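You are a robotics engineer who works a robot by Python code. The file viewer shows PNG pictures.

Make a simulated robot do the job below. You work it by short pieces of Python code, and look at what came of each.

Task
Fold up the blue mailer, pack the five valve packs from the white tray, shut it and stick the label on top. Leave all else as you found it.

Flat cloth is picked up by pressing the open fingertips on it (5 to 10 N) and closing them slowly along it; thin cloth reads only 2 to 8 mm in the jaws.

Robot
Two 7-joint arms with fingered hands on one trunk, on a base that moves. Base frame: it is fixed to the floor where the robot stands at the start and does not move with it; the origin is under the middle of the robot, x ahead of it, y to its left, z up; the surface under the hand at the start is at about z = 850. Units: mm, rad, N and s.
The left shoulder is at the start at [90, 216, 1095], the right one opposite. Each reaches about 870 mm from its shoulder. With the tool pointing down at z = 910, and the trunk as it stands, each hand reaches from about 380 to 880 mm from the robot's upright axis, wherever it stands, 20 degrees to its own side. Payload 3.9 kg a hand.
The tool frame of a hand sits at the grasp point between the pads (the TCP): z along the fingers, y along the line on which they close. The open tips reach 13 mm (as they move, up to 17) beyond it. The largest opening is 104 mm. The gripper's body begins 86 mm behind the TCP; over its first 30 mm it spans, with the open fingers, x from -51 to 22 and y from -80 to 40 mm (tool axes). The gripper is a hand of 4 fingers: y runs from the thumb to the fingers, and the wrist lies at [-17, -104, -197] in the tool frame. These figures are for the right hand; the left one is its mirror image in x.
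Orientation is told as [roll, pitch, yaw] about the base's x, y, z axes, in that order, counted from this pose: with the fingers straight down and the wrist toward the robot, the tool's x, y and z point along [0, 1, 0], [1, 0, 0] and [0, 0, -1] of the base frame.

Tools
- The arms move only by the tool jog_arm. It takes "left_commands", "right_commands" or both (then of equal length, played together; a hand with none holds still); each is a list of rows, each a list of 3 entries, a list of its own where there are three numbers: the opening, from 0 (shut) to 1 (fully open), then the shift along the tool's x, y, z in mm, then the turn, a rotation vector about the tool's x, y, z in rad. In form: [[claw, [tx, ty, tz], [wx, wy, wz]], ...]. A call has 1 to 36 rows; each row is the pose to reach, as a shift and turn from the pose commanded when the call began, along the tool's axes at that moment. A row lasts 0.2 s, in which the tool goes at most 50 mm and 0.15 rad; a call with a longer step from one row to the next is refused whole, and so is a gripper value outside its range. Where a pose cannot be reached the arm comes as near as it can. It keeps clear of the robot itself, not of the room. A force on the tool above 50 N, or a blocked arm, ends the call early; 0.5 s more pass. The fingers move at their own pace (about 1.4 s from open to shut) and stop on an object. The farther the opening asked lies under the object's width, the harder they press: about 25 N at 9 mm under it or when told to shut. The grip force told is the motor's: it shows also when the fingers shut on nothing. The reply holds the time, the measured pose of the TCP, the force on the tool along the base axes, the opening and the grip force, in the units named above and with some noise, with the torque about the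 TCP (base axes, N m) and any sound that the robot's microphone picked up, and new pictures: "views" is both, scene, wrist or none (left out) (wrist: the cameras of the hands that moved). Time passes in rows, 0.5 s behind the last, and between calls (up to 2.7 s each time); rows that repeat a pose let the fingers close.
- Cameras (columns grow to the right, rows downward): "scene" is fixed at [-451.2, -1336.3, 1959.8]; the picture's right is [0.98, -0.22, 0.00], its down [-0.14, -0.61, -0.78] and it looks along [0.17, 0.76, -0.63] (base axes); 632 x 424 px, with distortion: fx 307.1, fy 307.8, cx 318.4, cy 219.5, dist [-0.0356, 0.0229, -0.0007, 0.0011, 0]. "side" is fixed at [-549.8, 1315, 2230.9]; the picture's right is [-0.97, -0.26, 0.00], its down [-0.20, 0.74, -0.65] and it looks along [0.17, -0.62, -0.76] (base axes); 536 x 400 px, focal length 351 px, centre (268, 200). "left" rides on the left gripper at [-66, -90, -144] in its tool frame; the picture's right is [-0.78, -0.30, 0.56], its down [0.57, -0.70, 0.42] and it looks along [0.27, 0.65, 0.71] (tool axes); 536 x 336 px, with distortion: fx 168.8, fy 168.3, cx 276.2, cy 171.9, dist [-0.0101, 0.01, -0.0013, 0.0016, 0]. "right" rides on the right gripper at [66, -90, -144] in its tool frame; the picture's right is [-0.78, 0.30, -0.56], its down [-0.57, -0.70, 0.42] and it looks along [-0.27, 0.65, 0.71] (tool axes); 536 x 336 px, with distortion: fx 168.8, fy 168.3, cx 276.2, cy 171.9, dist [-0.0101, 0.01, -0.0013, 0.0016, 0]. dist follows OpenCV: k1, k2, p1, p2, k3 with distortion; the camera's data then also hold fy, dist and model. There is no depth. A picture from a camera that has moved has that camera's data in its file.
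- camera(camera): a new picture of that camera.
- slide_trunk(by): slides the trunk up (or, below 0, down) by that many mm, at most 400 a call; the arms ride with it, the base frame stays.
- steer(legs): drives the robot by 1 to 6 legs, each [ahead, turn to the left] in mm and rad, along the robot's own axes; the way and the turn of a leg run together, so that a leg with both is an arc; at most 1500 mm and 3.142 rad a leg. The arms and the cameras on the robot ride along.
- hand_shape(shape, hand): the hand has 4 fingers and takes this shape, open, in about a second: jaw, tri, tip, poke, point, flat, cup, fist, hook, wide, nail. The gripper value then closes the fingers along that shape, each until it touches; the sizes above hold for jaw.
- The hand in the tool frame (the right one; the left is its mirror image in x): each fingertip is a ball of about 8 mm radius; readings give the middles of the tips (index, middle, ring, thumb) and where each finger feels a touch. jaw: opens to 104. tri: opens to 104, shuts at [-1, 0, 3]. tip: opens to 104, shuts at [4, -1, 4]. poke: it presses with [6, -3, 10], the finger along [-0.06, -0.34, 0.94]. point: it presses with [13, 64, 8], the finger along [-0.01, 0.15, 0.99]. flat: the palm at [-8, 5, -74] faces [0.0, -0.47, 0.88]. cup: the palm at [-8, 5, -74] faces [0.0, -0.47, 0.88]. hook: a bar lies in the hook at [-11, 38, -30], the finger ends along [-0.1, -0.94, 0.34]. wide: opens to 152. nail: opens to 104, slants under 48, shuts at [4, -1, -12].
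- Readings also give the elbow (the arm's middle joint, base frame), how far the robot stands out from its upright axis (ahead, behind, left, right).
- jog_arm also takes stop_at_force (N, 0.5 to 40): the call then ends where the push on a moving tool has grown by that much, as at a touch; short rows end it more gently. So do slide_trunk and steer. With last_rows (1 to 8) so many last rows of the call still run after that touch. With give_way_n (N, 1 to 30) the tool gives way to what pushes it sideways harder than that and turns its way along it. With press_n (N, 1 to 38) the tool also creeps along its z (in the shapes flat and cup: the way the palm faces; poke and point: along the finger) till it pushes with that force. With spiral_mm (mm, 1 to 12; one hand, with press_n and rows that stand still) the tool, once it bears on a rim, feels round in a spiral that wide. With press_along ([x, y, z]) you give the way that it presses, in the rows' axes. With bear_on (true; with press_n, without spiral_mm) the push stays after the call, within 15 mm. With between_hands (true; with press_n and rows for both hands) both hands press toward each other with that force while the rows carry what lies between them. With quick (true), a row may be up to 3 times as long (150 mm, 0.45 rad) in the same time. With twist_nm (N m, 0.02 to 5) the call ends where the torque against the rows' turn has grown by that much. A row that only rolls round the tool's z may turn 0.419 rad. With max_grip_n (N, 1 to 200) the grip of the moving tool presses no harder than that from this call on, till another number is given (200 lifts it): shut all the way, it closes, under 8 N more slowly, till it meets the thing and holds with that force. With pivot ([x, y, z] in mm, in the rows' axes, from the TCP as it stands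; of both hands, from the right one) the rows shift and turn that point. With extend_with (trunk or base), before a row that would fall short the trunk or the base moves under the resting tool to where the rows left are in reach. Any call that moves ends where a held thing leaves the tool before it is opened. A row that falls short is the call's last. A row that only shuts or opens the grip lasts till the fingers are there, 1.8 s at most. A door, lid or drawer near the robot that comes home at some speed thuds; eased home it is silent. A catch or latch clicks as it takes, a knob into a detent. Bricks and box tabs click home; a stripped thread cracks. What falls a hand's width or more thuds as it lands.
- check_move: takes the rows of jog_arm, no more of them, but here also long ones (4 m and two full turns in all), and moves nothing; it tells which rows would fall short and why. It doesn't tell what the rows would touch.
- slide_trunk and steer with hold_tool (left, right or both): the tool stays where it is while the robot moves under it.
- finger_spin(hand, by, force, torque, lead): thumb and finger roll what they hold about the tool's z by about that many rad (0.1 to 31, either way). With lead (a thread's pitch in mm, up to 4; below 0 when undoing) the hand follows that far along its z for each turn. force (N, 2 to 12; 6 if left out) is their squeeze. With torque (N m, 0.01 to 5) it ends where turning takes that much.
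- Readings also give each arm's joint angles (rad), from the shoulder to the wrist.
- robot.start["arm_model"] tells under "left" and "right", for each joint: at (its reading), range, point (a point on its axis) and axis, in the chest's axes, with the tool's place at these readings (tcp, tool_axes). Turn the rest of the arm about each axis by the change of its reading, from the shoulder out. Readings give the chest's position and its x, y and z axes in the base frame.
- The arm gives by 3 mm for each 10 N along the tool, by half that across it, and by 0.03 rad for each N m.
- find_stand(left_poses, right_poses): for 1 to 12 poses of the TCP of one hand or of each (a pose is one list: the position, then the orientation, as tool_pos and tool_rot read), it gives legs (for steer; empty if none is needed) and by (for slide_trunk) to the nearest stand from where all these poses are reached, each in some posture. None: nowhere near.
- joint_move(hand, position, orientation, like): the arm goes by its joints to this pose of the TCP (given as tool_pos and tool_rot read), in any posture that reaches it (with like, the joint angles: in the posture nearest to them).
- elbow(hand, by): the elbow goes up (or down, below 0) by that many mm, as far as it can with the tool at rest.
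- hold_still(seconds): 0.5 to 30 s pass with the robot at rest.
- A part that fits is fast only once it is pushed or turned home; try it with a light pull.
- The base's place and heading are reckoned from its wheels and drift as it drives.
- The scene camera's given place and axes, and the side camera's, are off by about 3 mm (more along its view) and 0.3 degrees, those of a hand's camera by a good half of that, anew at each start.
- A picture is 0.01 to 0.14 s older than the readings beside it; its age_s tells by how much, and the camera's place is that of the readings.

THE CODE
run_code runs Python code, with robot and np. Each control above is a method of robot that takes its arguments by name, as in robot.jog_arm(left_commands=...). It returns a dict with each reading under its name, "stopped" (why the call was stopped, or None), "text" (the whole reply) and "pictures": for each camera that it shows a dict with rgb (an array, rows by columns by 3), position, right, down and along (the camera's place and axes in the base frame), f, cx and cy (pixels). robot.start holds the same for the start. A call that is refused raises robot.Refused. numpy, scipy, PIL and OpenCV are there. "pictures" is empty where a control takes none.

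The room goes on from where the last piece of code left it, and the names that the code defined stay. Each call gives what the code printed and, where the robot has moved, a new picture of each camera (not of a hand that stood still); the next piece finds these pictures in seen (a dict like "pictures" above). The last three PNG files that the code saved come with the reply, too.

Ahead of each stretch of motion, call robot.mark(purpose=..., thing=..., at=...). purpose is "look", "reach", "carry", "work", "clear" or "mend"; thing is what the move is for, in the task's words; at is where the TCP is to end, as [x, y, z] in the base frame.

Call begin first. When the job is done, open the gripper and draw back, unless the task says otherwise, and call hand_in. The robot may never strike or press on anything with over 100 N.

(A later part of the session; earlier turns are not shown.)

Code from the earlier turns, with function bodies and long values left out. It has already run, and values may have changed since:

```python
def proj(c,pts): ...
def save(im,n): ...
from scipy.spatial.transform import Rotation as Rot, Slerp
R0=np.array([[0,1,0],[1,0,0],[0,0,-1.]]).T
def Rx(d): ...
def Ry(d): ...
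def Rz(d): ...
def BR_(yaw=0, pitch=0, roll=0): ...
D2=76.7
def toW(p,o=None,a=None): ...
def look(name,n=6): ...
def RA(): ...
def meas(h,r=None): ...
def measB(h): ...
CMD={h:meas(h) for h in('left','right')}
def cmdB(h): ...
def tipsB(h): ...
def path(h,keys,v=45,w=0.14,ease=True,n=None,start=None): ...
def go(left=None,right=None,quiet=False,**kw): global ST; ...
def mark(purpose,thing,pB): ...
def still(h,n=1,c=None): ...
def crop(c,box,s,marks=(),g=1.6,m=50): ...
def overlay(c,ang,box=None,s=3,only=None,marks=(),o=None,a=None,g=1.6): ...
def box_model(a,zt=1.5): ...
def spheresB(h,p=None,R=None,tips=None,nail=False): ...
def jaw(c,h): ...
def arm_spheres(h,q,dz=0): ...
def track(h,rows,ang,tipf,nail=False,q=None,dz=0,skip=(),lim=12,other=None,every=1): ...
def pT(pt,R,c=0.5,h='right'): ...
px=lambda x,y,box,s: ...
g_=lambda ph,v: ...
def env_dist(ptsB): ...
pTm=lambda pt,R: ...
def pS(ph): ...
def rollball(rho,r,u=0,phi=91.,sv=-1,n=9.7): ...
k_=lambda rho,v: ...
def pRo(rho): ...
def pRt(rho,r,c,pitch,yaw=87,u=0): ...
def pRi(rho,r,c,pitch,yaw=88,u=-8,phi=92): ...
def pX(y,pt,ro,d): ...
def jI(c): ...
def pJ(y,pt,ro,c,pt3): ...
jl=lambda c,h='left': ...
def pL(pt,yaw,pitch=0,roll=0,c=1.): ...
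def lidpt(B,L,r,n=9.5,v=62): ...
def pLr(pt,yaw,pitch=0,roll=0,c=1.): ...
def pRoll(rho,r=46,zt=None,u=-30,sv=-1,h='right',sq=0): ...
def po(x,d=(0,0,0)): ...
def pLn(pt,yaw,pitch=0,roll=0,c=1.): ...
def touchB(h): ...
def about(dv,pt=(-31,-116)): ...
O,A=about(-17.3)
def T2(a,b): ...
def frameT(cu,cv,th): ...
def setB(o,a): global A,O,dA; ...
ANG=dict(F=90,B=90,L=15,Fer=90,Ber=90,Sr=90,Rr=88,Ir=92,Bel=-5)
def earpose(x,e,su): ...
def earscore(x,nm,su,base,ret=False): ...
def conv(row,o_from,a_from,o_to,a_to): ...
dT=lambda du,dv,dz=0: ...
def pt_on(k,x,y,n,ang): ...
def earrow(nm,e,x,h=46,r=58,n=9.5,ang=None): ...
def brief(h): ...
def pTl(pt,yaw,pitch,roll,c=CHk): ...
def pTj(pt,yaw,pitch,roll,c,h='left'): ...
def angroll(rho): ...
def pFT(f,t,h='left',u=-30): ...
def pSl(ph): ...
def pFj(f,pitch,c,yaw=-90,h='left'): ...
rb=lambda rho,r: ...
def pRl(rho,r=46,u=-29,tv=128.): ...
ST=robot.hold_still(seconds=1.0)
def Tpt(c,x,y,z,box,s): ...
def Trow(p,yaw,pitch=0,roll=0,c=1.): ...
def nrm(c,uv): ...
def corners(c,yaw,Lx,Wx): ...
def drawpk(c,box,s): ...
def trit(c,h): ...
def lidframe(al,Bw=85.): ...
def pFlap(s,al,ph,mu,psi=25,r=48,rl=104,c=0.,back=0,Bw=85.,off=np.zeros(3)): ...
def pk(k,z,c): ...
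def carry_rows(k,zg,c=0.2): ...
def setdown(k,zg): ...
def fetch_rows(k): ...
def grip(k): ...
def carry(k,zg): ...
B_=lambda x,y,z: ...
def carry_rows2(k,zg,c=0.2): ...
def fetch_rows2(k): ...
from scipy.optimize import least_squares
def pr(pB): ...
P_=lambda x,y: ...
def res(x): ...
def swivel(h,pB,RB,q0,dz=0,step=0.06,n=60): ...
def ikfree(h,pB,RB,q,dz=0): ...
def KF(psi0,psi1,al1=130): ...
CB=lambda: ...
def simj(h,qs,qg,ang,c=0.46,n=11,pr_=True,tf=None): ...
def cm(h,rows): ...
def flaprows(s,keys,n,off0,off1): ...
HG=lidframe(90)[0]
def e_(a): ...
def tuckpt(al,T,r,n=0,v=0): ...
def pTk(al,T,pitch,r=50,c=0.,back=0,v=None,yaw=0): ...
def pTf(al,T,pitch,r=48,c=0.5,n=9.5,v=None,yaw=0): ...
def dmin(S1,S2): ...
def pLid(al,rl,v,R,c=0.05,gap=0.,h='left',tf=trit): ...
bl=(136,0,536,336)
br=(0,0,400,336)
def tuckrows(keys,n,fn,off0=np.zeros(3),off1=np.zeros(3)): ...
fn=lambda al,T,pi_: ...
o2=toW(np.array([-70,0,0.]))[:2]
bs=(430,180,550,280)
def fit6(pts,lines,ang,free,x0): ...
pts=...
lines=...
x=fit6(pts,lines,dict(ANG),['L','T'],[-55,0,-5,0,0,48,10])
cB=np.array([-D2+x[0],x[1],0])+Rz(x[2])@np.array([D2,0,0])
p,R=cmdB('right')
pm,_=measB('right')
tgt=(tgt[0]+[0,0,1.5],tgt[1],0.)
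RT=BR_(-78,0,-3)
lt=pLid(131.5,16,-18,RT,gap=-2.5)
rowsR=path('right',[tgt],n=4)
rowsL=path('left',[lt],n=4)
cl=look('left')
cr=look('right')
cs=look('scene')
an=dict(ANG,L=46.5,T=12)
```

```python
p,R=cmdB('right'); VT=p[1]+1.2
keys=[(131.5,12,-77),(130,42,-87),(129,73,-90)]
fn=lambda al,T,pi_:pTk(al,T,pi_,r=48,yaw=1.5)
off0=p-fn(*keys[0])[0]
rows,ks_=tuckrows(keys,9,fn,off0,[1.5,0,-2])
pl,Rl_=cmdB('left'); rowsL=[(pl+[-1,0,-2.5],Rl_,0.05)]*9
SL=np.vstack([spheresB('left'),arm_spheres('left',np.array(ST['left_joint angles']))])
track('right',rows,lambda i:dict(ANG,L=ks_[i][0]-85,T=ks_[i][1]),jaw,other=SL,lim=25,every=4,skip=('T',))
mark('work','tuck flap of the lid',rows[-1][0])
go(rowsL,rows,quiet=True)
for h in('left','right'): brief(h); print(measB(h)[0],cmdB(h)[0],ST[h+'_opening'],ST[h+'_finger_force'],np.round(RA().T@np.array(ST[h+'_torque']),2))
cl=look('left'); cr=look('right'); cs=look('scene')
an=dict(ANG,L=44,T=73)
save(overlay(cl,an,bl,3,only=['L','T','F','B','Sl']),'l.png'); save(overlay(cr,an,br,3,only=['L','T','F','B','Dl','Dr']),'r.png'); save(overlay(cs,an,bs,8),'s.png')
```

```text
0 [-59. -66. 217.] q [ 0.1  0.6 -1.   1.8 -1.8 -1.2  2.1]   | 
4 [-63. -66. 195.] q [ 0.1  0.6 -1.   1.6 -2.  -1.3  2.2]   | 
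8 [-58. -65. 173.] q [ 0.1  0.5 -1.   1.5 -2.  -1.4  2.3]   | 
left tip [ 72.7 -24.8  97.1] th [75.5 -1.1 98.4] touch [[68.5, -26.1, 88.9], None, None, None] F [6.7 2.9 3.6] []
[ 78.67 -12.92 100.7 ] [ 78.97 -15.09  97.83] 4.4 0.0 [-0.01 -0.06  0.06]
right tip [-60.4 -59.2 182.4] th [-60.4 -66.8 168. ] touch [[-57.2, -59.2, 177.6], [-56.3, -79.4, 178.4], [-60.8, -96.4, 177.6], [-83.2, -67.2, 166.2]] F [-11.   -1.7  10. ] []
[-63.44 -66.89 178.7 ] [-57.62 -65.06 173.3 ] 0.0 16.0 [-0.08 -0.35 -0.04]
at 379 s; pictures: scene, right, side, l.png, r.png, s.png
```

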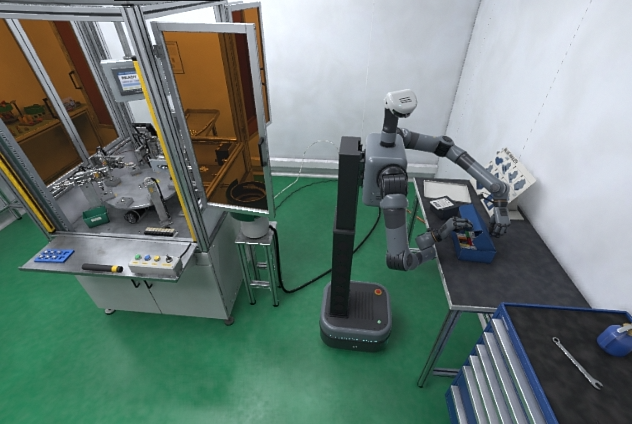

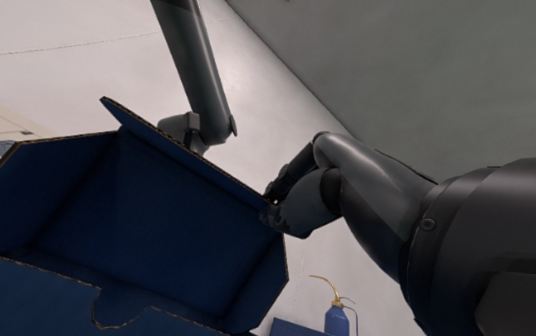

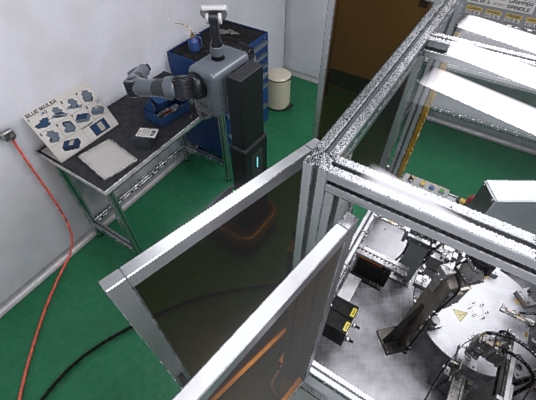

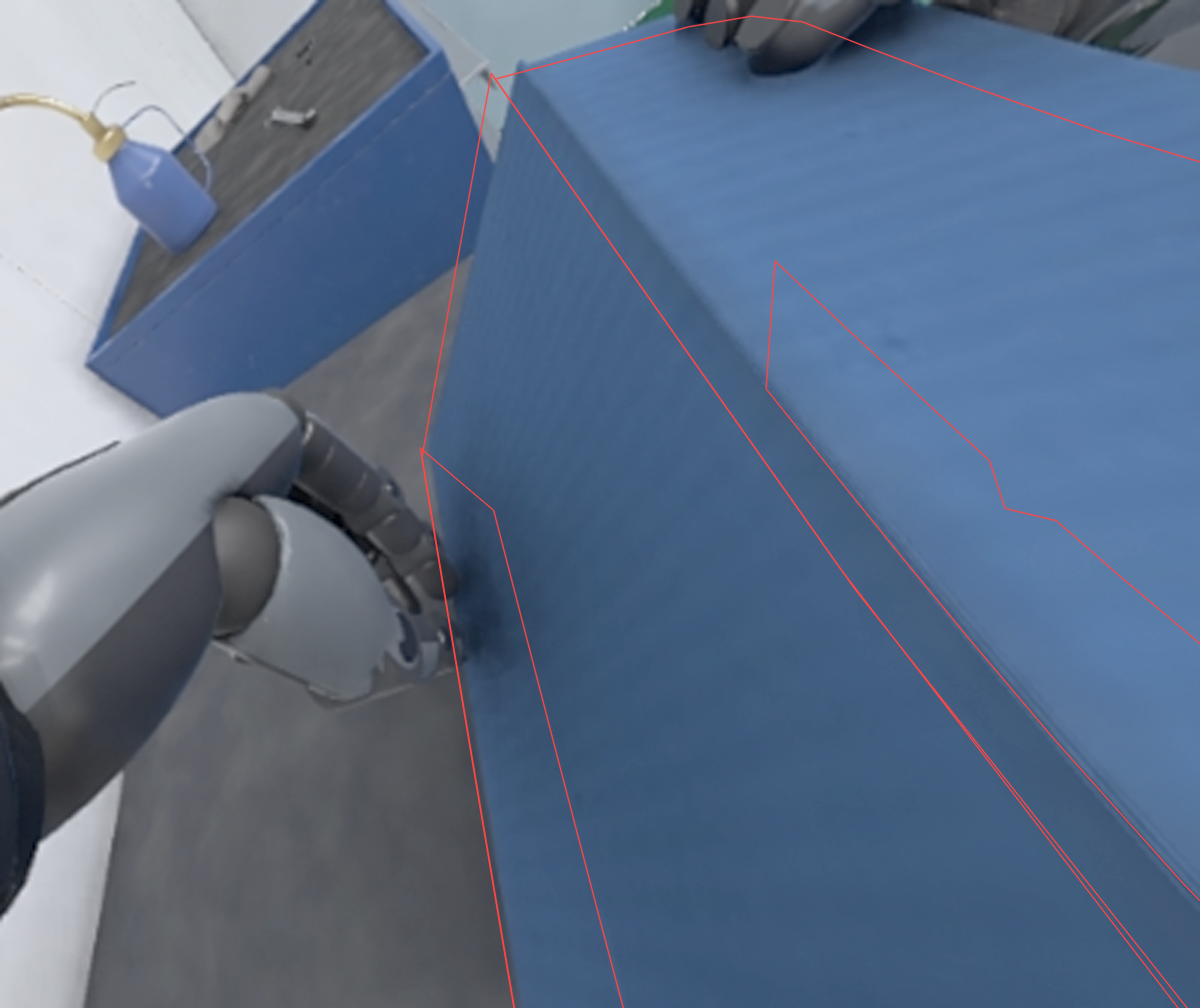

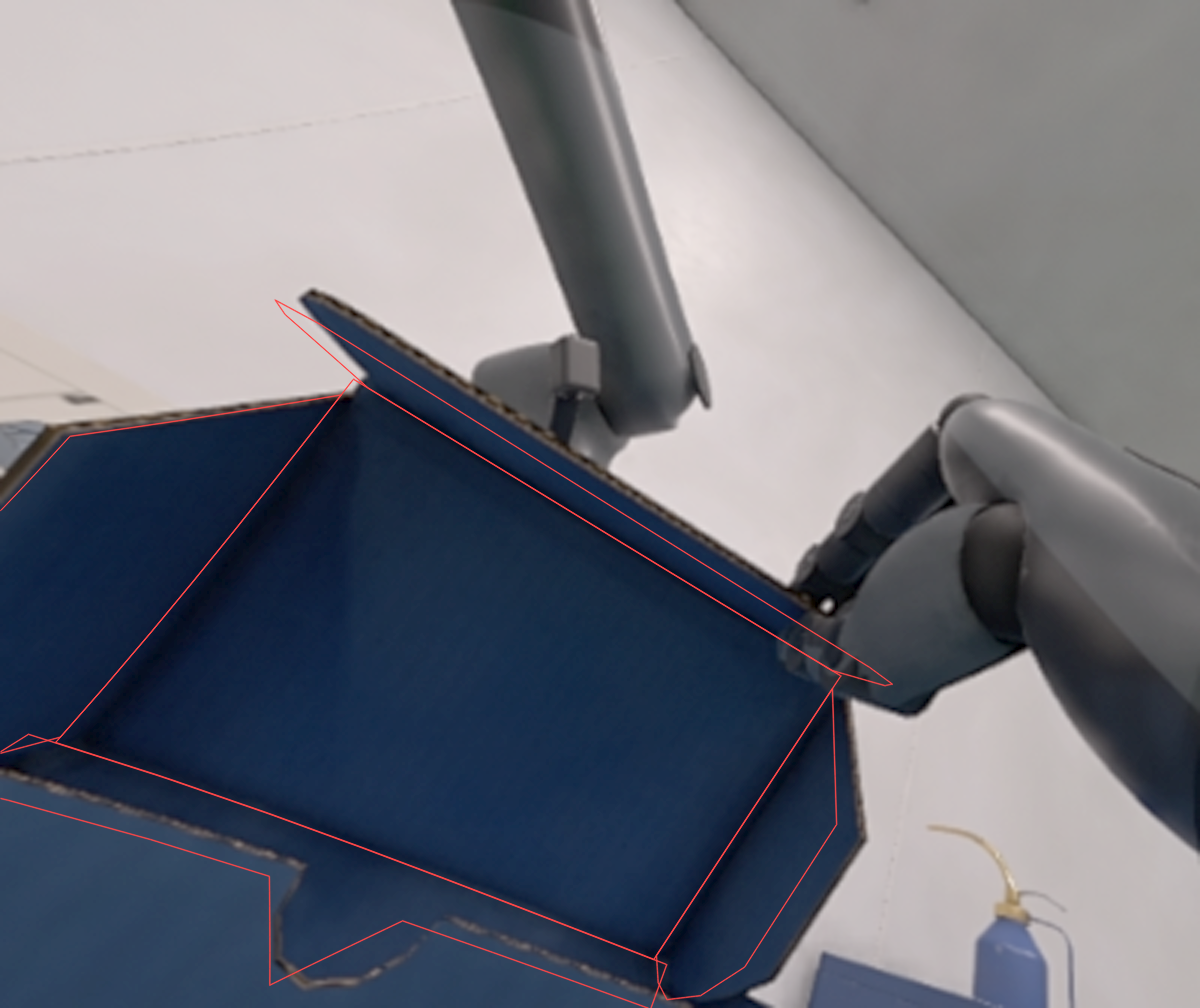

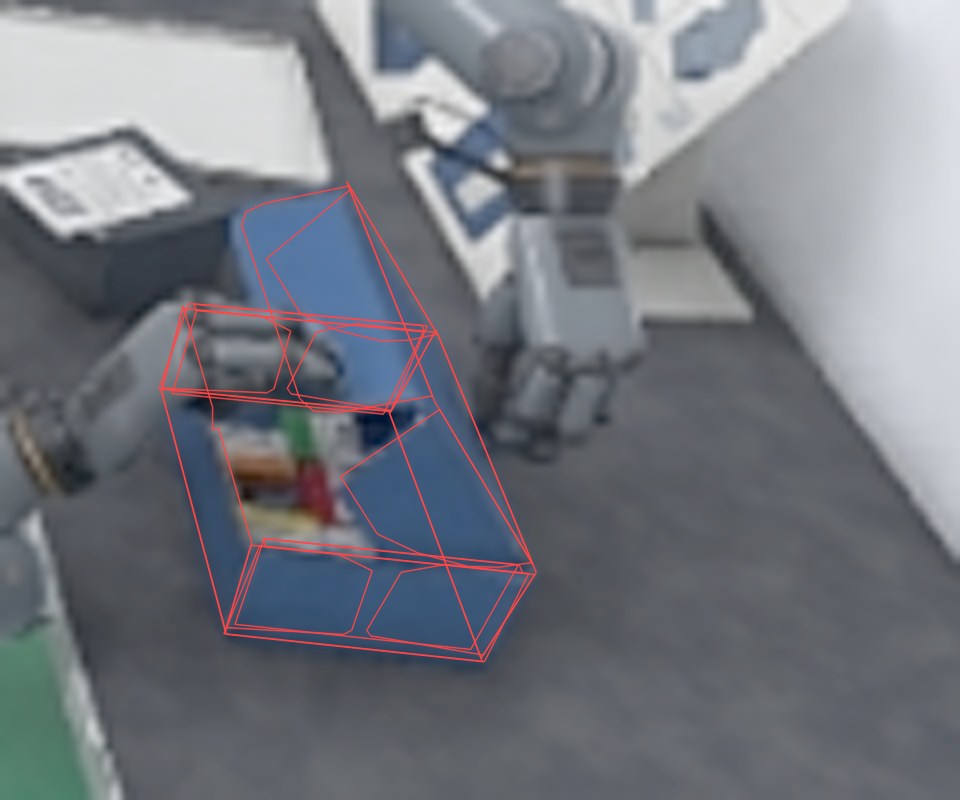

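```python
p,R=cmdB('right'); VT=p[1]
fn2=lambda al,T,pi_,c,n,r:pTf(al,T,pi_,r=r,c=c,n=n,yaw=1.5)
keys=[(131,71,-90,0.0,6.5,43),(131,79,-83,0.22,6,42.5),(132,89,-70,0.45,6.5,41.5),(135,101,-58,0.6,7.5,40.5)]
print(p,fn2(*keys[0])[0])
rows,ks_=tuckrows(keys,8,fn2)
track('right',rows,lambda i:dict(ANG,L=ks_[i][0]-85,T=ks_[i][1]),jaw,other=SL,lim=20,every=1)
keys3=[keys[-1],(146,101,-57,0.6,7.5,40.5),(158,99,-55,0.6,7.5,40.5)]
rows3,ks3=tuckrows(keys3,6,fn2)
track('right',rows3,lambda i:dict(ANG,L=ks3[i][0]-85,T=ks3[i][1]),jaw,other=SL,lim=20,every=1)
print(cm('right',rows+rows3),[round(r[2],2) for r in rows])
```

```text
[-57.62 -65.06 173.3 ] [-61.43 -65.17 171.84]
0 [-61. -65. 168.] q [ 0.1  0.5 -1.   1.5 -2.  -1.4  2.3]   | middle_tip/T:-3 index_tip/T:-3 ring_tip/T:-2 thumb_tip/T:3 thumb/T:7 index/T:12 middle/T:13
1 [-61. -65. 161.] q [ 0.1  0.5 -1.   1.5 -2.  -1.3  2.3]   | middle_tip/T:-4 index_tip/T:-3 ring_tip/T:-2 thumb_tip/T:10 index/T:13 middle/T:13 thumb/T:13
2 [-61. -65. 154.] q [ 0.1  0.6 -1.   1.6 -1.9 -1.3  2.3]   | middle_tip/T:-4 index_tip/T:-3 ring_tip/T:-1 index/T:14 middle/T:14 thumb_tip/T:16 ring/T:16
3 [-63. -65. 146.] q [ 0.1  0.6 -1.   1.6 -1.9 -1.2  2.2]   | middle_tip/T:-4 index_tip/T:-3 ring_tip/T:-1 middle/T:14 index/T:14 ring/T:16
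4 [-67. -65. 139.] q [ 0.   0.6 -1.   1.7 -1.8 -1.2  2.1]   | middle_tip/T:-3 index_tip/T:-3 ring_tip/T:-0 middle/T:14 index/T:15 ring/T:17
5 [-70. -66. 132.] q [-0.   0.6 -1.   1.7 -1.7 -1.1  2.1]   | middle_tip/T:-3 index_tip/T:-2 ring_tip/T:0 thumb_tip/F:13 middle/T:14 index/T:15 ring/T:16
6 [-74. -66. 126.] q [-0.1  0.6 -1.   1.8 -1.6 -1.1  2. ]   | middle_tip/T:-2 index_tip/T:-2 ring_tip/T:1 thumb_tip/F:7 middle/T:13 index/T:15 ring/T:16
7 [-76. -66. 122.] q [-0.1  0.6 -1.   1.8 -1.6 -1.   2. ]   | middle_tip/T:-2 index_tip/T:-1 ring_tip/T:1 thumb_tip/F:7 middle/T:12 index/T:14 ring/T:15
0 [-79. -66. 117.] q [-0.1  0.6 -1.   1.8 -1.6 -1.   2. ]   | middle_tip/T:-2 index_tip/T:-1 ring_tip/T:1 thumb_tip/F:7 middle/T:12 index/T:14 ring/T:15
1 [-84. -66. 107.] q [-0.1  0.6 -1.   1.8 -1.6 -1.   2. ]   | middle_tip/T:-2 index_tip/T:-1 ring_tip/T:1 middle/T:11 thumb_tip/F:12 index/T:13 ring/T:14
2 [-88. -66.  96.] q [-0.1  0.6 -1.   1.8 -1.6 -1.1  2. ]   | middle_tip/T:-2 index_tip/T:-1 ring_tip/T:1 middle/T:10 index/T:12 ring/T:13 ring_tip/Dr:16
3 [-93. -66.  84.] q [-0.1  0.6 -1.   1.7 -1.6 -1.1  2. ]   | middle_tip/T:-2 index_tip/T:-1 ring_tip/T:1 middle/T:9 index/T:11 ring/T:11 ring_tip/Dr:16
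4 [-96. -66.  72.] q [-0.1  0.6 -1.   1.7 -1.6 -1.1  2.1]   | middle_tip/T:-2 index_tip/T:-1 ring_tip/T:1 middle/T:7 index/T:10 ring/T:10 ring_tip/Dr:16
5 [-98. -66.  65.] q [-0.1  0.6 -1.   1.7 -1.6 -1.1  2.1]   | middle_tip/T:-2 index_tip/T:-1 ring_tip/T:1 middle/T:7 ring/T:9 index/T:9 index_tip/F:11
every row is in reach [np.float64(0.05), np.float64(0.14), np.float64(0.24), np.float64(0.34), np.float64(0.44), np.float64(0.51), np.float64(0.57), np.float64(0.6)]
at 379 s; pictures: scene, side
```

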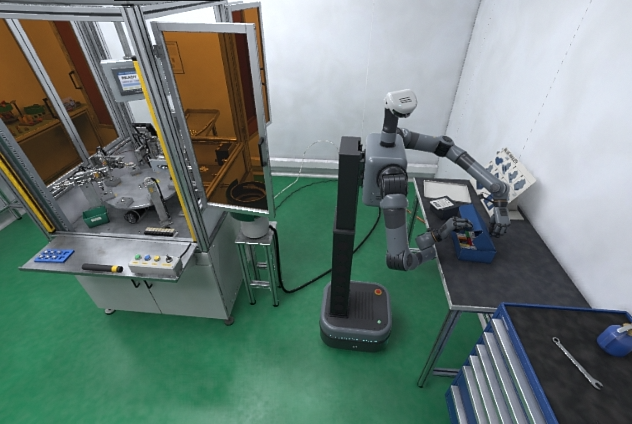

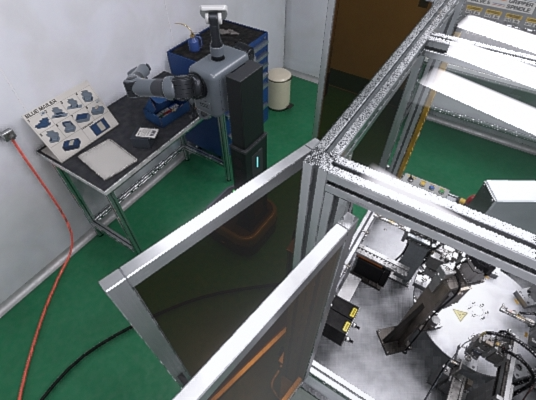

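```python
keys=[(131,71,-90,0.0,6.5,43),(130.5,79,-82,0.22,6,42.5),(131,89,-68,0.45,6.5,41.5),(133,101,-55,0.6,7.5,40.5)]
rows,ks_=tuckrows(keys,9,fn2)
mark('work','tuck flap of the lid',rows[-1][0])
go(None,rows,quiet=True)
for h in('left','right'): brief(h); print(measB(h)[0],cmdB(h)[0],ST[h+'_opening'],ST[h+'_finger_force'],np.round(RA().T@np.array(ST[h+'_torque']),2))
cl=look('left'); cr=look('right'); cs=look('scene')
an=dict(ANG,L=48,T=101)
save(overlay(cl,an,bl,3,only=['L','T','F','B','Sl']),'l.png'); save(overlay(cr,an,br,3,only=['L','T','F','B','Dl','Dr']),'r.png'); save(overlay(cs,an,bs,8),'s.png')
```

```text
left tip [ 73.2 -27.1  98.7] th [76.  -3.4 99.9] touch [[69.1, -27.9, 89.8], None, None, None] F [4.3 2.2 7.3] []
[ 79.13 -15.21 102.2 ] [ 78.97 -15.09  97.83] 3.6 0.1 [-0.07 -0.03  0.02]
right tip [-50.1 -55.1 162.2] th [-95.9 -67.3  95.1] touch [None, [-39.0, -81.9, 162.6], None, None] F [-4.4 -1.5  2.9] []
[-75.42 -66.75 129.8 ] [-74.64 -65.74 128.24] 65.1 0.0 [-0.01 -0.23 -0.1 ]
at 381 s; pictures: scene, right, side, l.png, r.png, s.png
```

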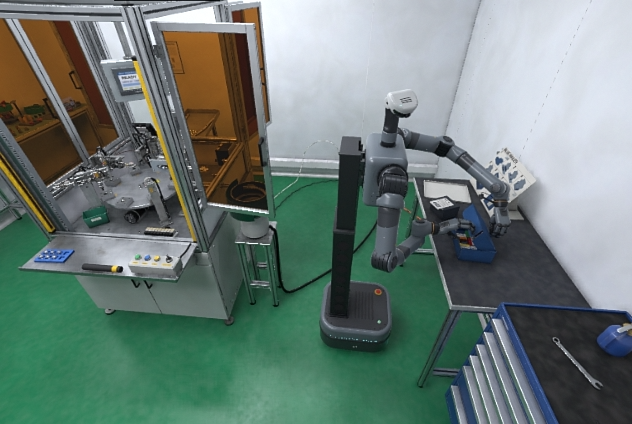

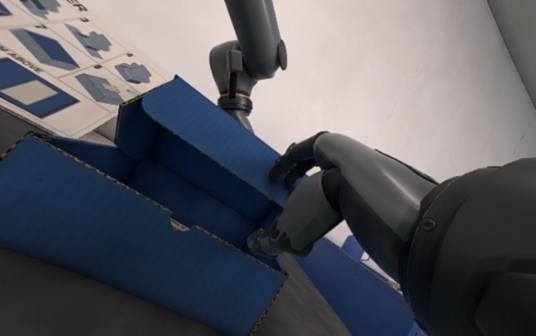

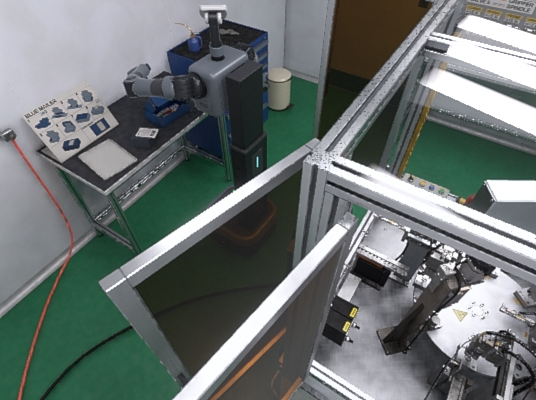

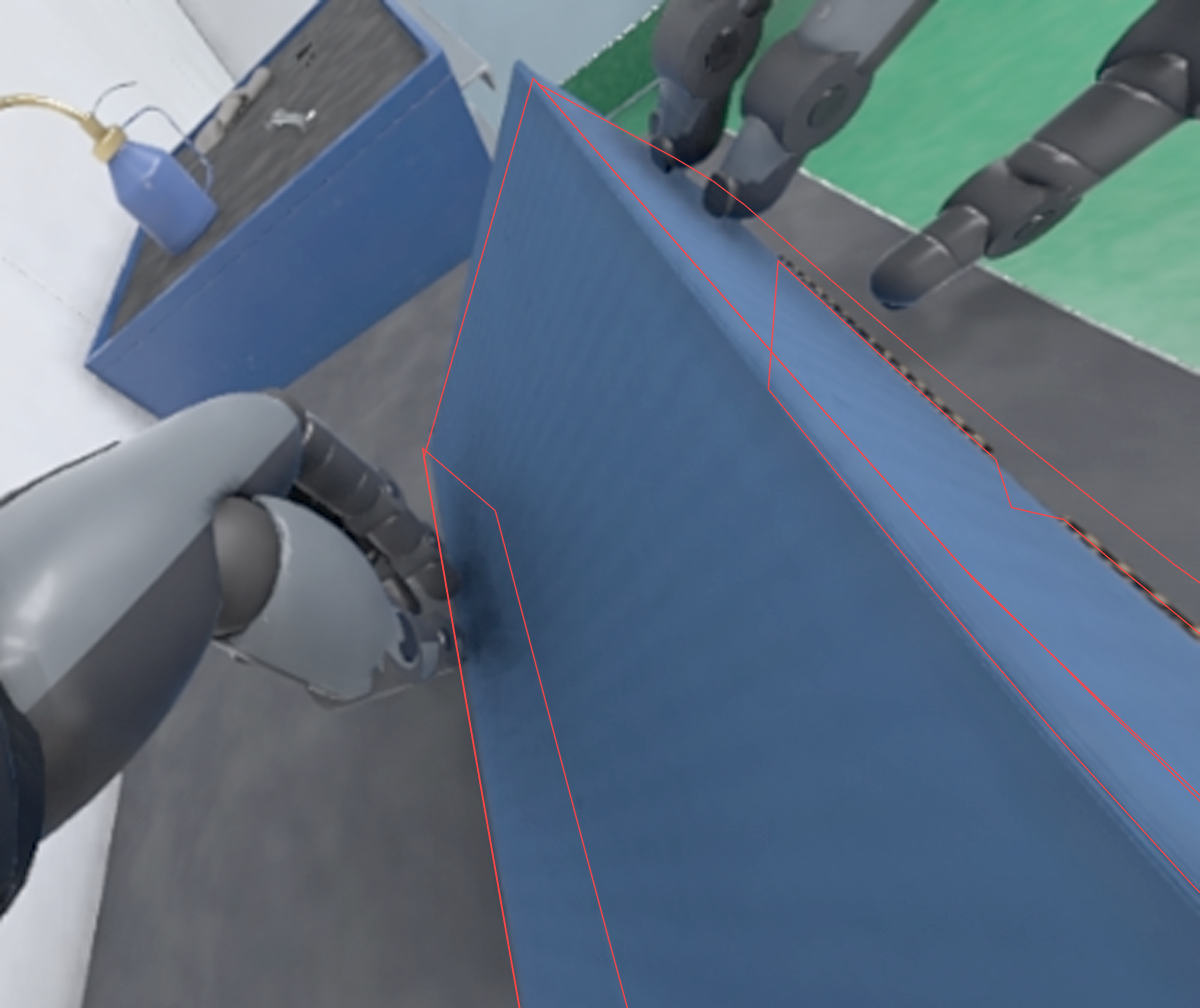

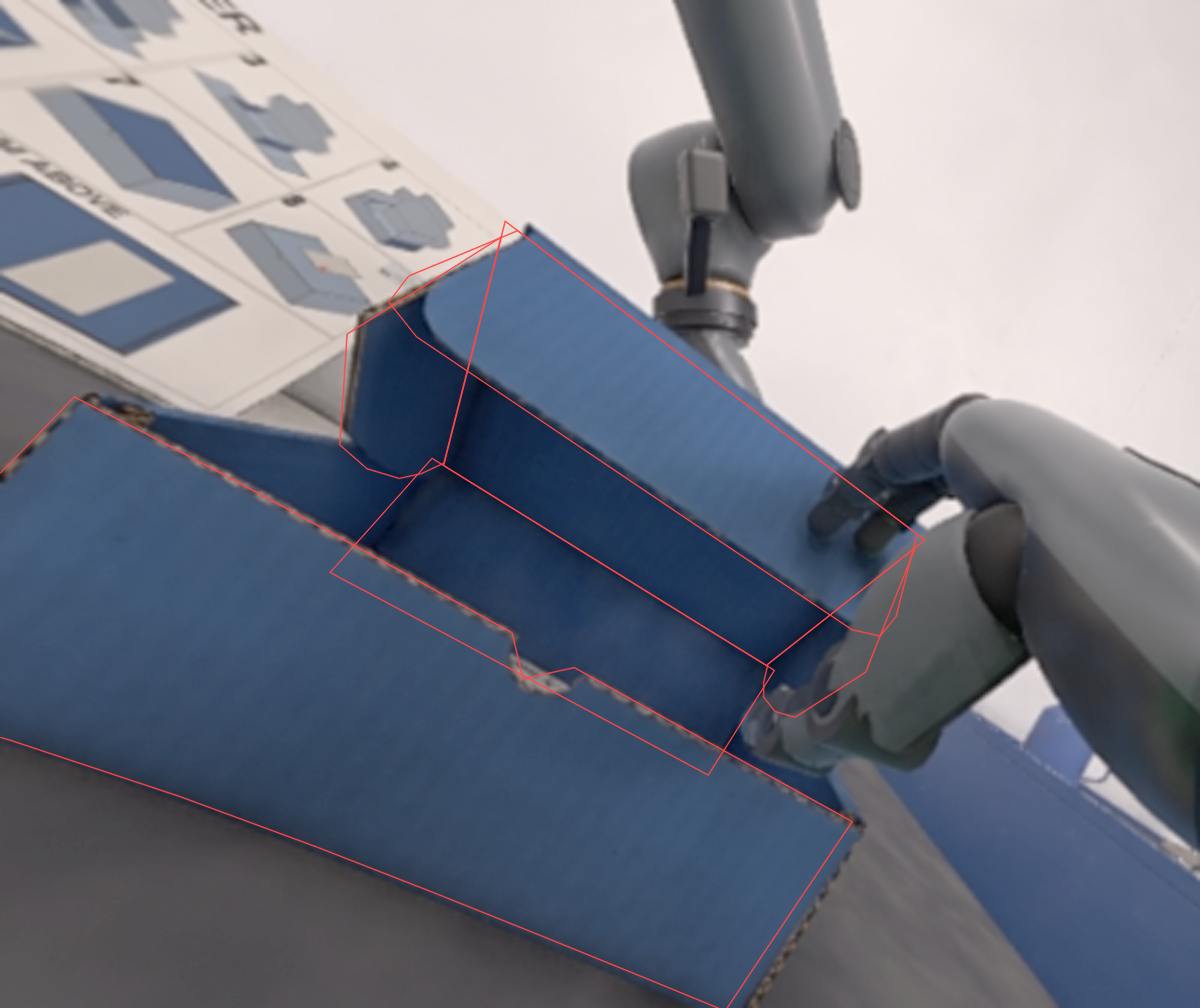

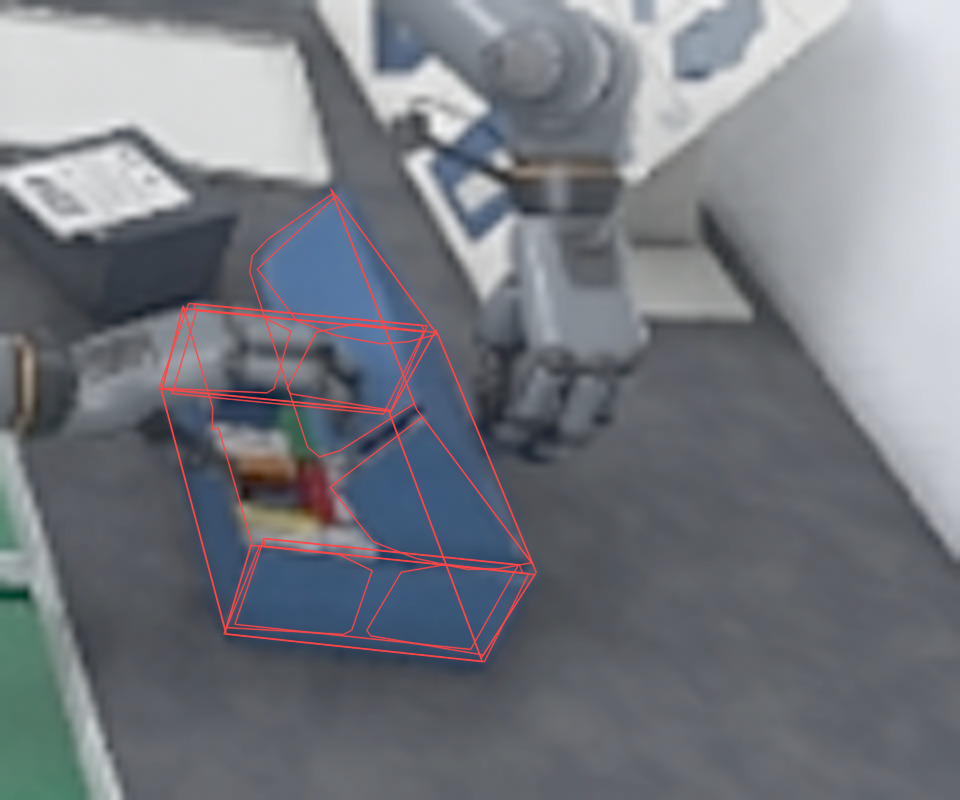

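```python
def rotH(q,da): return HG+Ry(-da)@(q-HG) if (Ry(-10)@np.array([1.,0,0]))[2]>0 else HG+Ry(da)@(q-HG)
print(rotH(HG+150*e_(130),20)-(HG+150*e_(150)))
pR,RR_=cmdB('right'); pL,RL_=cmdB('left'); tm=tipsB('right')[1]; tl=tipsB('left')[0]; print(tm,tl)
n=8; w=np.ones(n); w[0]=w[-1]=0.55; ts=np.cumsum(w)/w.sum(); DA=26.5
rowsR=[(pR+rotH(tm,DA*a)-tm+a*np.array([-1.5,0,-1.0]),RR_,0.6) for a in ts]
rowsL=[(pL+rotH(tl,DA*a)-tl,RL_,0.05) for a in ts]
track('right',rowsR,lambda i:dict(ANG,L=46.5+DA*ts[i],T=106),jaw,lim=15,every=3)
mark('work','lid of the mailer',rowsR[-1][0])
go(rowsL,rowsR,quiet=True)
for h in('left','right'): brief(h); print(measB(h)[0],cmdB(h)[0],ST[h+'_opening'],ST[h+'_finger_force'],np.round(RA().T@np.array(ST[h+'_torque']),2))
cl=look('left'); cr=look('right'); cs=look('scene')
an=dict(ANG,L=73,T=104)
save(overlay(cl,an,bl,3,only=['L','T','F','B','Sl']),'l.png'); save(overlay(cr,an,br,3,only=['L','T','F']),'r.png'); save(crop(cs,bs,8),'s.png')
```

```text
[0. 0. 0.]
[-46.4  -76.93 168.07] [ 73.16 -27.11  98.65]
0 [-78. -66. 123.] q [-0.1  0.6 -1.   1.9 -1.5 -1.   1.9]   | middle_tip/T:2 index_tip/T:3 ring_tip/T:5 thumb_tip/F:12 middle/T:15
3 [-93. -66.  96.] q [-0.1  0.6 -1.   1.8 -1.6 -1.   2. ]   | middle_tip/T:4 index_tip/T:5 ring_tip/T:7 middle/T:15
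6 [-102.  -66.   65.] q [-0.1  0.6 -1.   1.7 -1.6 -1.1  2.1]   | middle_tip/T:7 index_tip/T:8 index_tip/F:9 middle_tip/F:10 ring_tip/T:10 ring_tip/F:12 middle/T:14
7 [-103.  -66.   60.] q [-0.1  0.6 -1.   1.7 -1.6 -1.1  2.1]   | index_tip/F:4 middle_tip/F:4 ring_tip/F:6 middle_tip/T:7 index_tip/T:9 ring_tip/T:10 ring_tip/Rr:12
left tip [ 64.9 -26.5  92. ] th [67.5 -3.5 92.9] touch [[61.1, -27.7, 83.1], None, None, [63.3, -0.2, 83.2]] F [3.3 2.5 9.7] []
[ 70.41 -14.33  96.2 ] [ 70.25 -15.09  91.01] 4.8 0.0 [-0.01  0.06  0.01]
right tip [-78.9 -56.   88. ] th [-125.3  -67.6   24.6] touch [[-70.9, -60.0, 86.8], None, None, None] F [-2.9  0.7  1.3] []
[-104.85  -67.01   59.3 ] [-103.28  -65.74   59.78] 63.1 0.1 [-0.03 -0.1   0.  ]
at 383 s; pictures: scene, right, left, side, l.png, r.png, s.png
```

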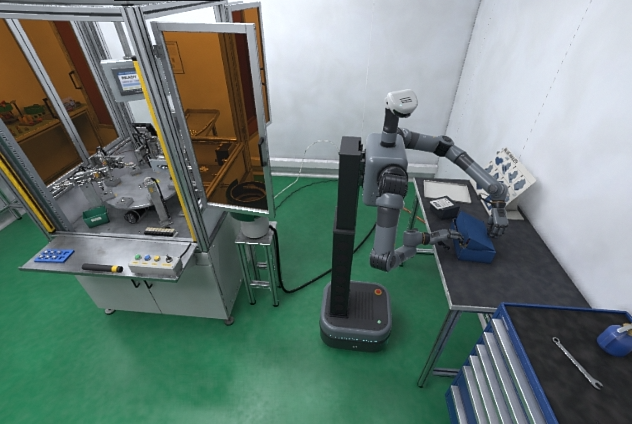

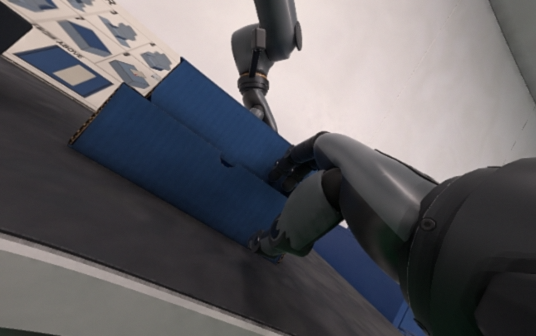

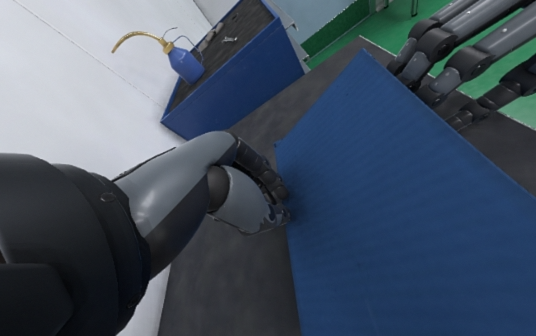

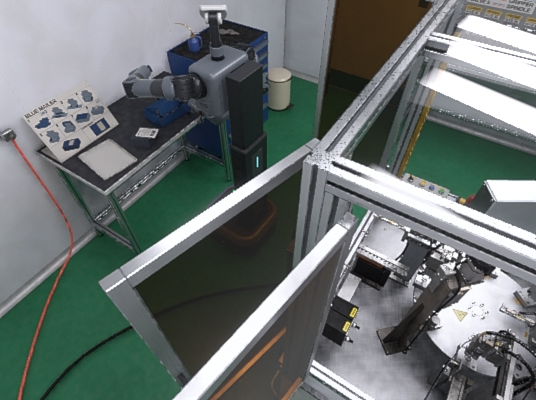

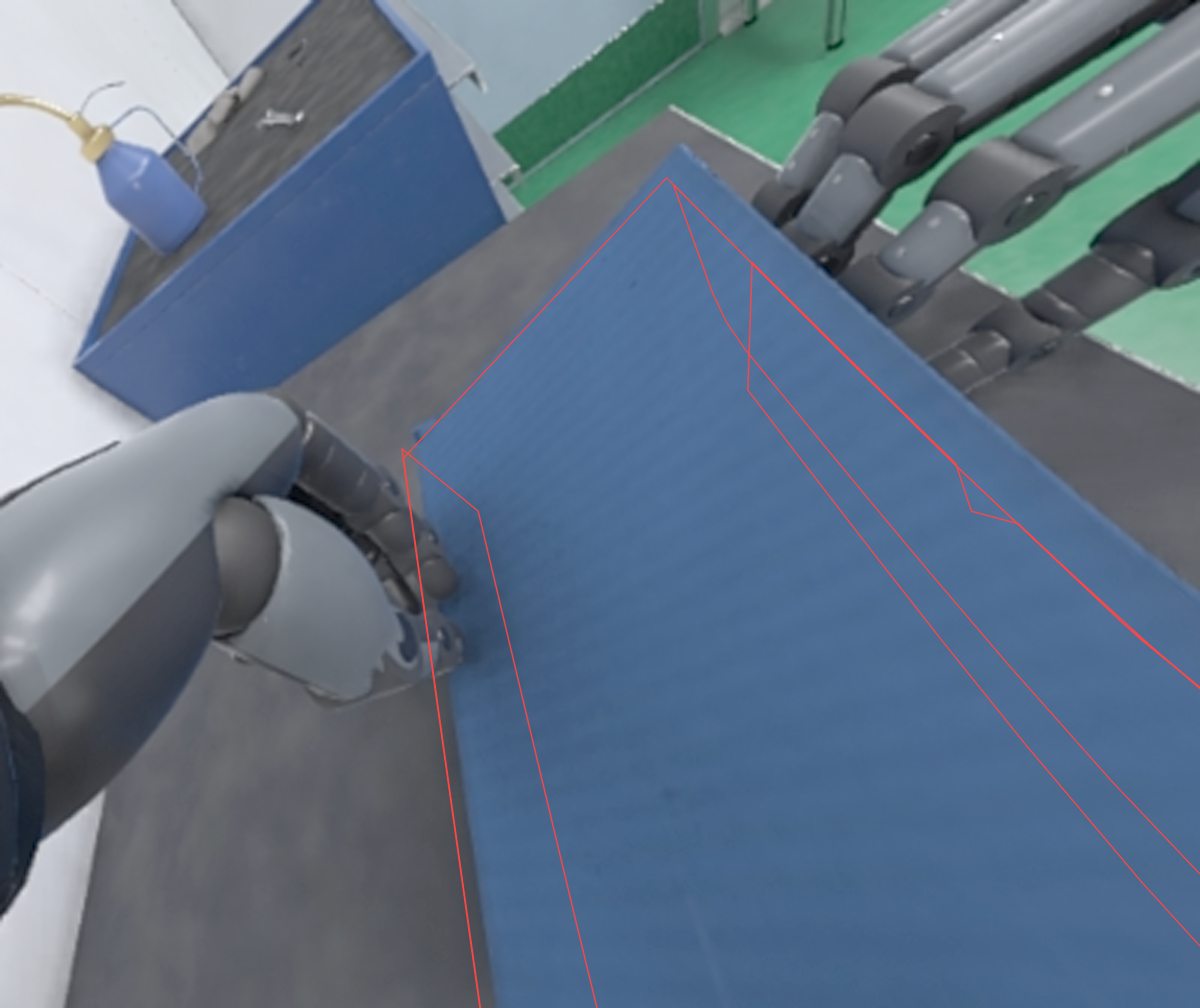

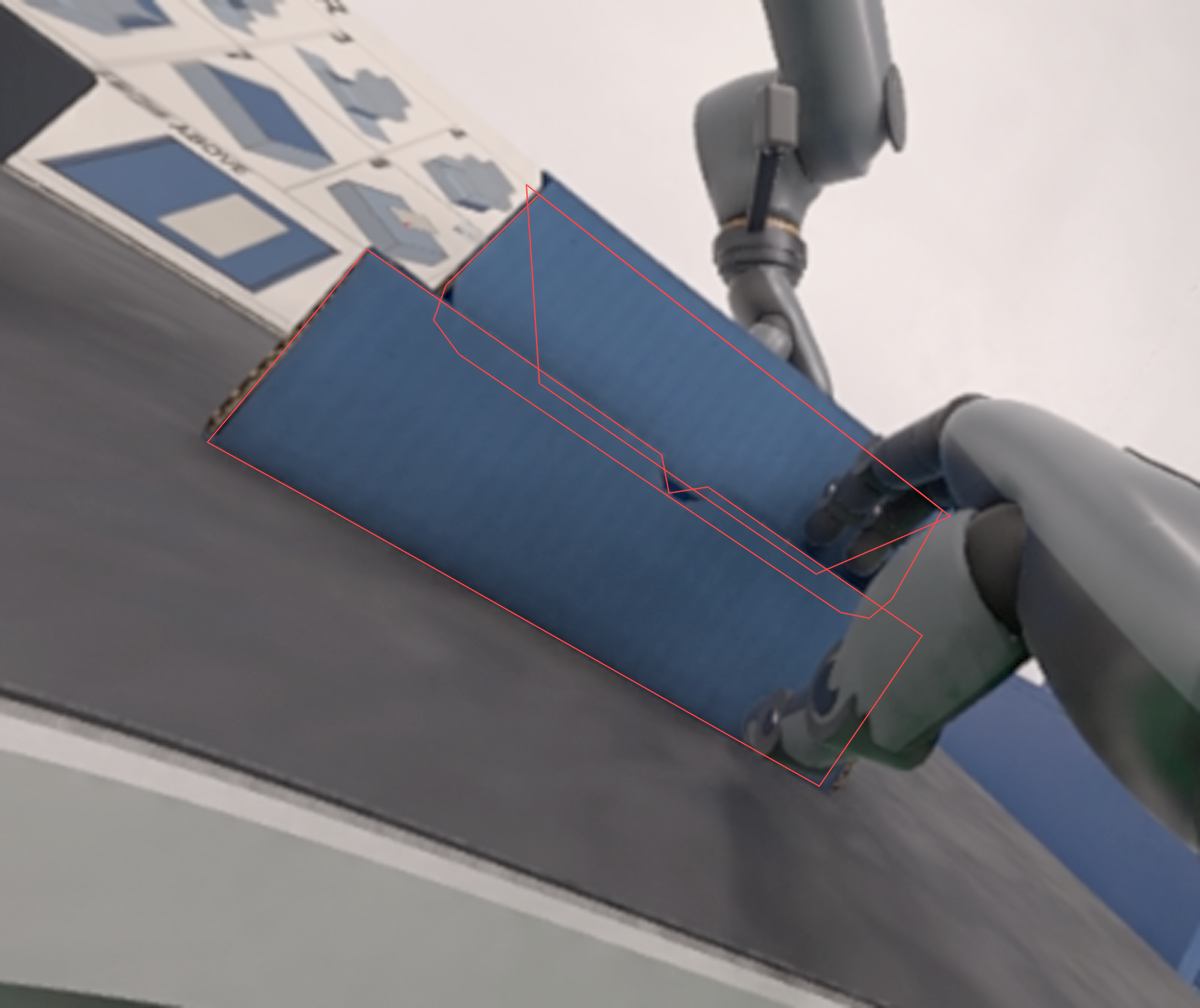

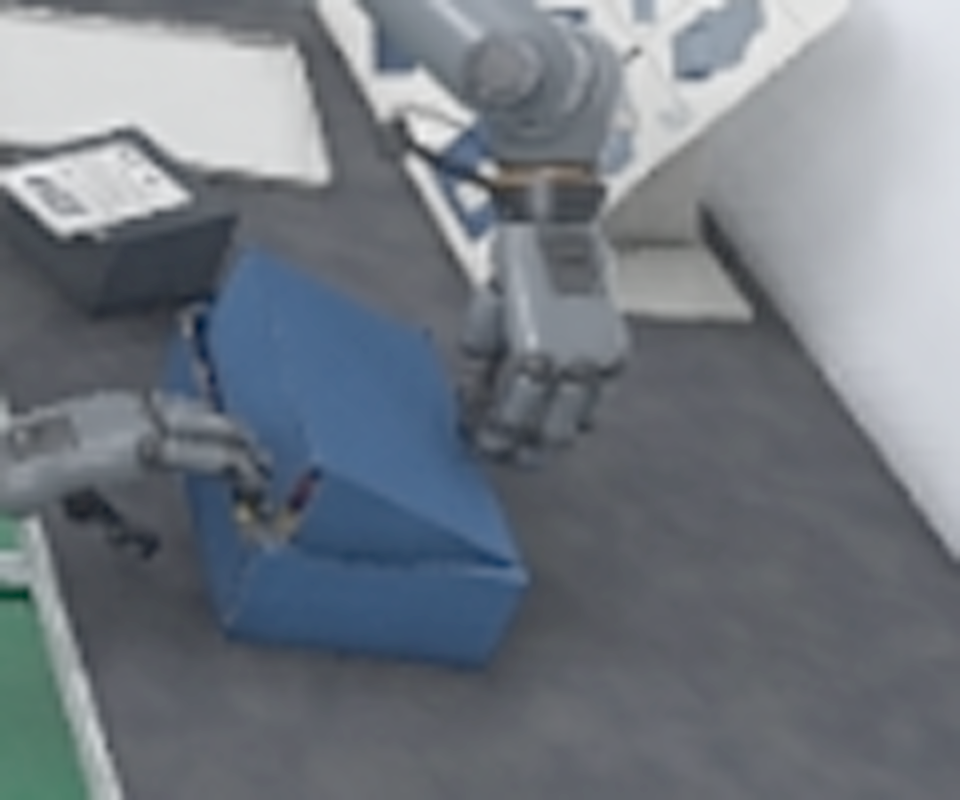

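```python
ANG.update(B=87,L=70.5,T=96)
RP=BR_(30,-8,0)
preP=pLid(157.5,128,-25,RP,gap=14,h='right',tf=jaw); preP=(preP[0]+[-3,0,0],RP,0.05)
p,R=cmdB('right')
ks=[(p+[-18,0,16],R,0.58),(np.array([-112,-58,128.]),BR_(10,-38,0),0.36),(np.array([-75,-40,165.]),BR_(22,-18,0),0.12),preP]
rowsR=path('right',ks); print(len(rowsR),preP[0])
SL=np.vstack([spheresB('left'),arm_spheres('left',np.array(ST['left_joint angles']))])
track('right',rowsR+[pLid(181,128,-25,RP,h='right',tf=jaw)],lambda i:ANG if i<len(rowsR) else dict(ANG,L=94),jaw,other=SL,lim=30,every=1)
```

```text
9 [-30.36 -25.75 156.41]
0 [-120.  -66.   72.] q [-0.1  0.6 -1.   1.8 -1.6 -1.1  2. ]   | middle_tip/T:16 index_tip/T:17 middle_tip/F:18 index_tip/F:19 ring_tip/T:19 ring_tip/F:22 middle/T:26
1 [-120.  -64.   97.] q [-0.2  0.6 -1.   1.9 -1.5 -1.   1.9]   | middle_tip/T:21 ring_tip/T:23 index_tip/T:23 middle/T:28 middle_tip/L:28 ring_tip/L:28 middle/L:28
2 [-115.  -61.  117.] q [-0.2  0.7 -1.   2.1 -1.3 -0.9  1.6]   | middle_tip/T:21 ring_tip/T:22 middle_tip/L:22 ring_tip/L:22 index_tip/T:24 index_tip/L:26 middle/L:26
3 [-110.  -57.  134.] q [-0.2  0.6 -0.9  2.2 -1.  -0.9  1.3]   | ring_tip/L:20 ring_tip/T:20 middle_tip/L:20 middle_tip/T:20 index_tip/L:24 index_tip/T:24 middle/L:28
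4 [-100.  -51.  149.] q [-0.1  0.7 -0.9  2.3 -0.7 -1.   1.1]   | middle_tip/L:20 middle_tip/T:20 ring_tip/L:21 ring_tip/T:21 index_tip/L:24 index_tip/T:24
5 [-87. -45. 161.] q [ 0.1  0.7 -0.9  2.3 -0.4 -1.1  0.9]   | middle_tip/L:22 middle_tip/T:22 index_tip/L:25 index_tip/T:25 ring_tip/L:25 ring_tip/T:25
6 [-71. -38. 165.] q [ 0.2  0.7 -0.9  2.3 -0.1 -1.2  0.8]   | index_tip/L:21 index_tip/T:21 middle_tip/L:22 middle_tip/T:22 thumb_tip/L:25 thumb_tip/T:25 ring_tip/L:27
7 [-46. -30. 161.] q [ 0.3  0.7 -0.8  2.2  0.2 -1.2  0.7]   | thumb_tip/L:12 thumb_tip/T:12 index_tip/L:21 index_tip/T:22 middle_tip/L:24 thumb/L:26 thumb/T:26
8 [-30. -26. 156.] q [ 0.4  0.6 -0.8  2.2  0.3 -1.2  0.7]   | thumb_tip/L:13 thumb_tip/T:15 index_tip/L:22 thumb/L:22 thumb/T:22 middle_tip/L:25 index_tip/T:29
9 [-49. -26.  88.] q [ 0.3  0.6 -0.9  2.1  0.1 -1.   0.7]   | thumb_tip/L:-1 middle_tip/L:1 index_tip/L:2 thumb_tip/T:5 ring_tip/L:5 thumb_tip/F:12 thumb/F:13
at 383 s; pictures: none, as the robot has not moved
```

```python
mark('reach','lid of the mailer',preP[0])
go(None,rowsR,quiet=True)
for h in('left','right'): brief(h); print(measB(h)[0],cmdB(h)[0])
cl=look('left'); cr=look('right'); cs=look('scene')
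save(overlay(cl,ANG,bl,3,only=['L','F']),'l.png'); save(overlay(cr,ANG,br,3,only=['L','T','F']),'r.png'); save(crop(cs,bs,8),'s.png')
```

```text
left tip [ 63.5 -27.1  94.3] th [68.6 -4.5 93.7] touch [[60.3, -28.7, 84.6], None, None, None] F [ 1.7  1.3 10.7] []
[ 70.55 -15.78  97.5 ] [ 70.25 -15.09  91.01]
right tip [-25.4 -12.8 152.9] th [-40.  -31.2 151.7] touch [] F [-0.6 -0.2 -0.3] []
[-31.12 -25.76 155.5 ] [-30.36 -25.75 156.41]
at 386 s; pictures: scene, right, side, l.png, r.png, s.png
```

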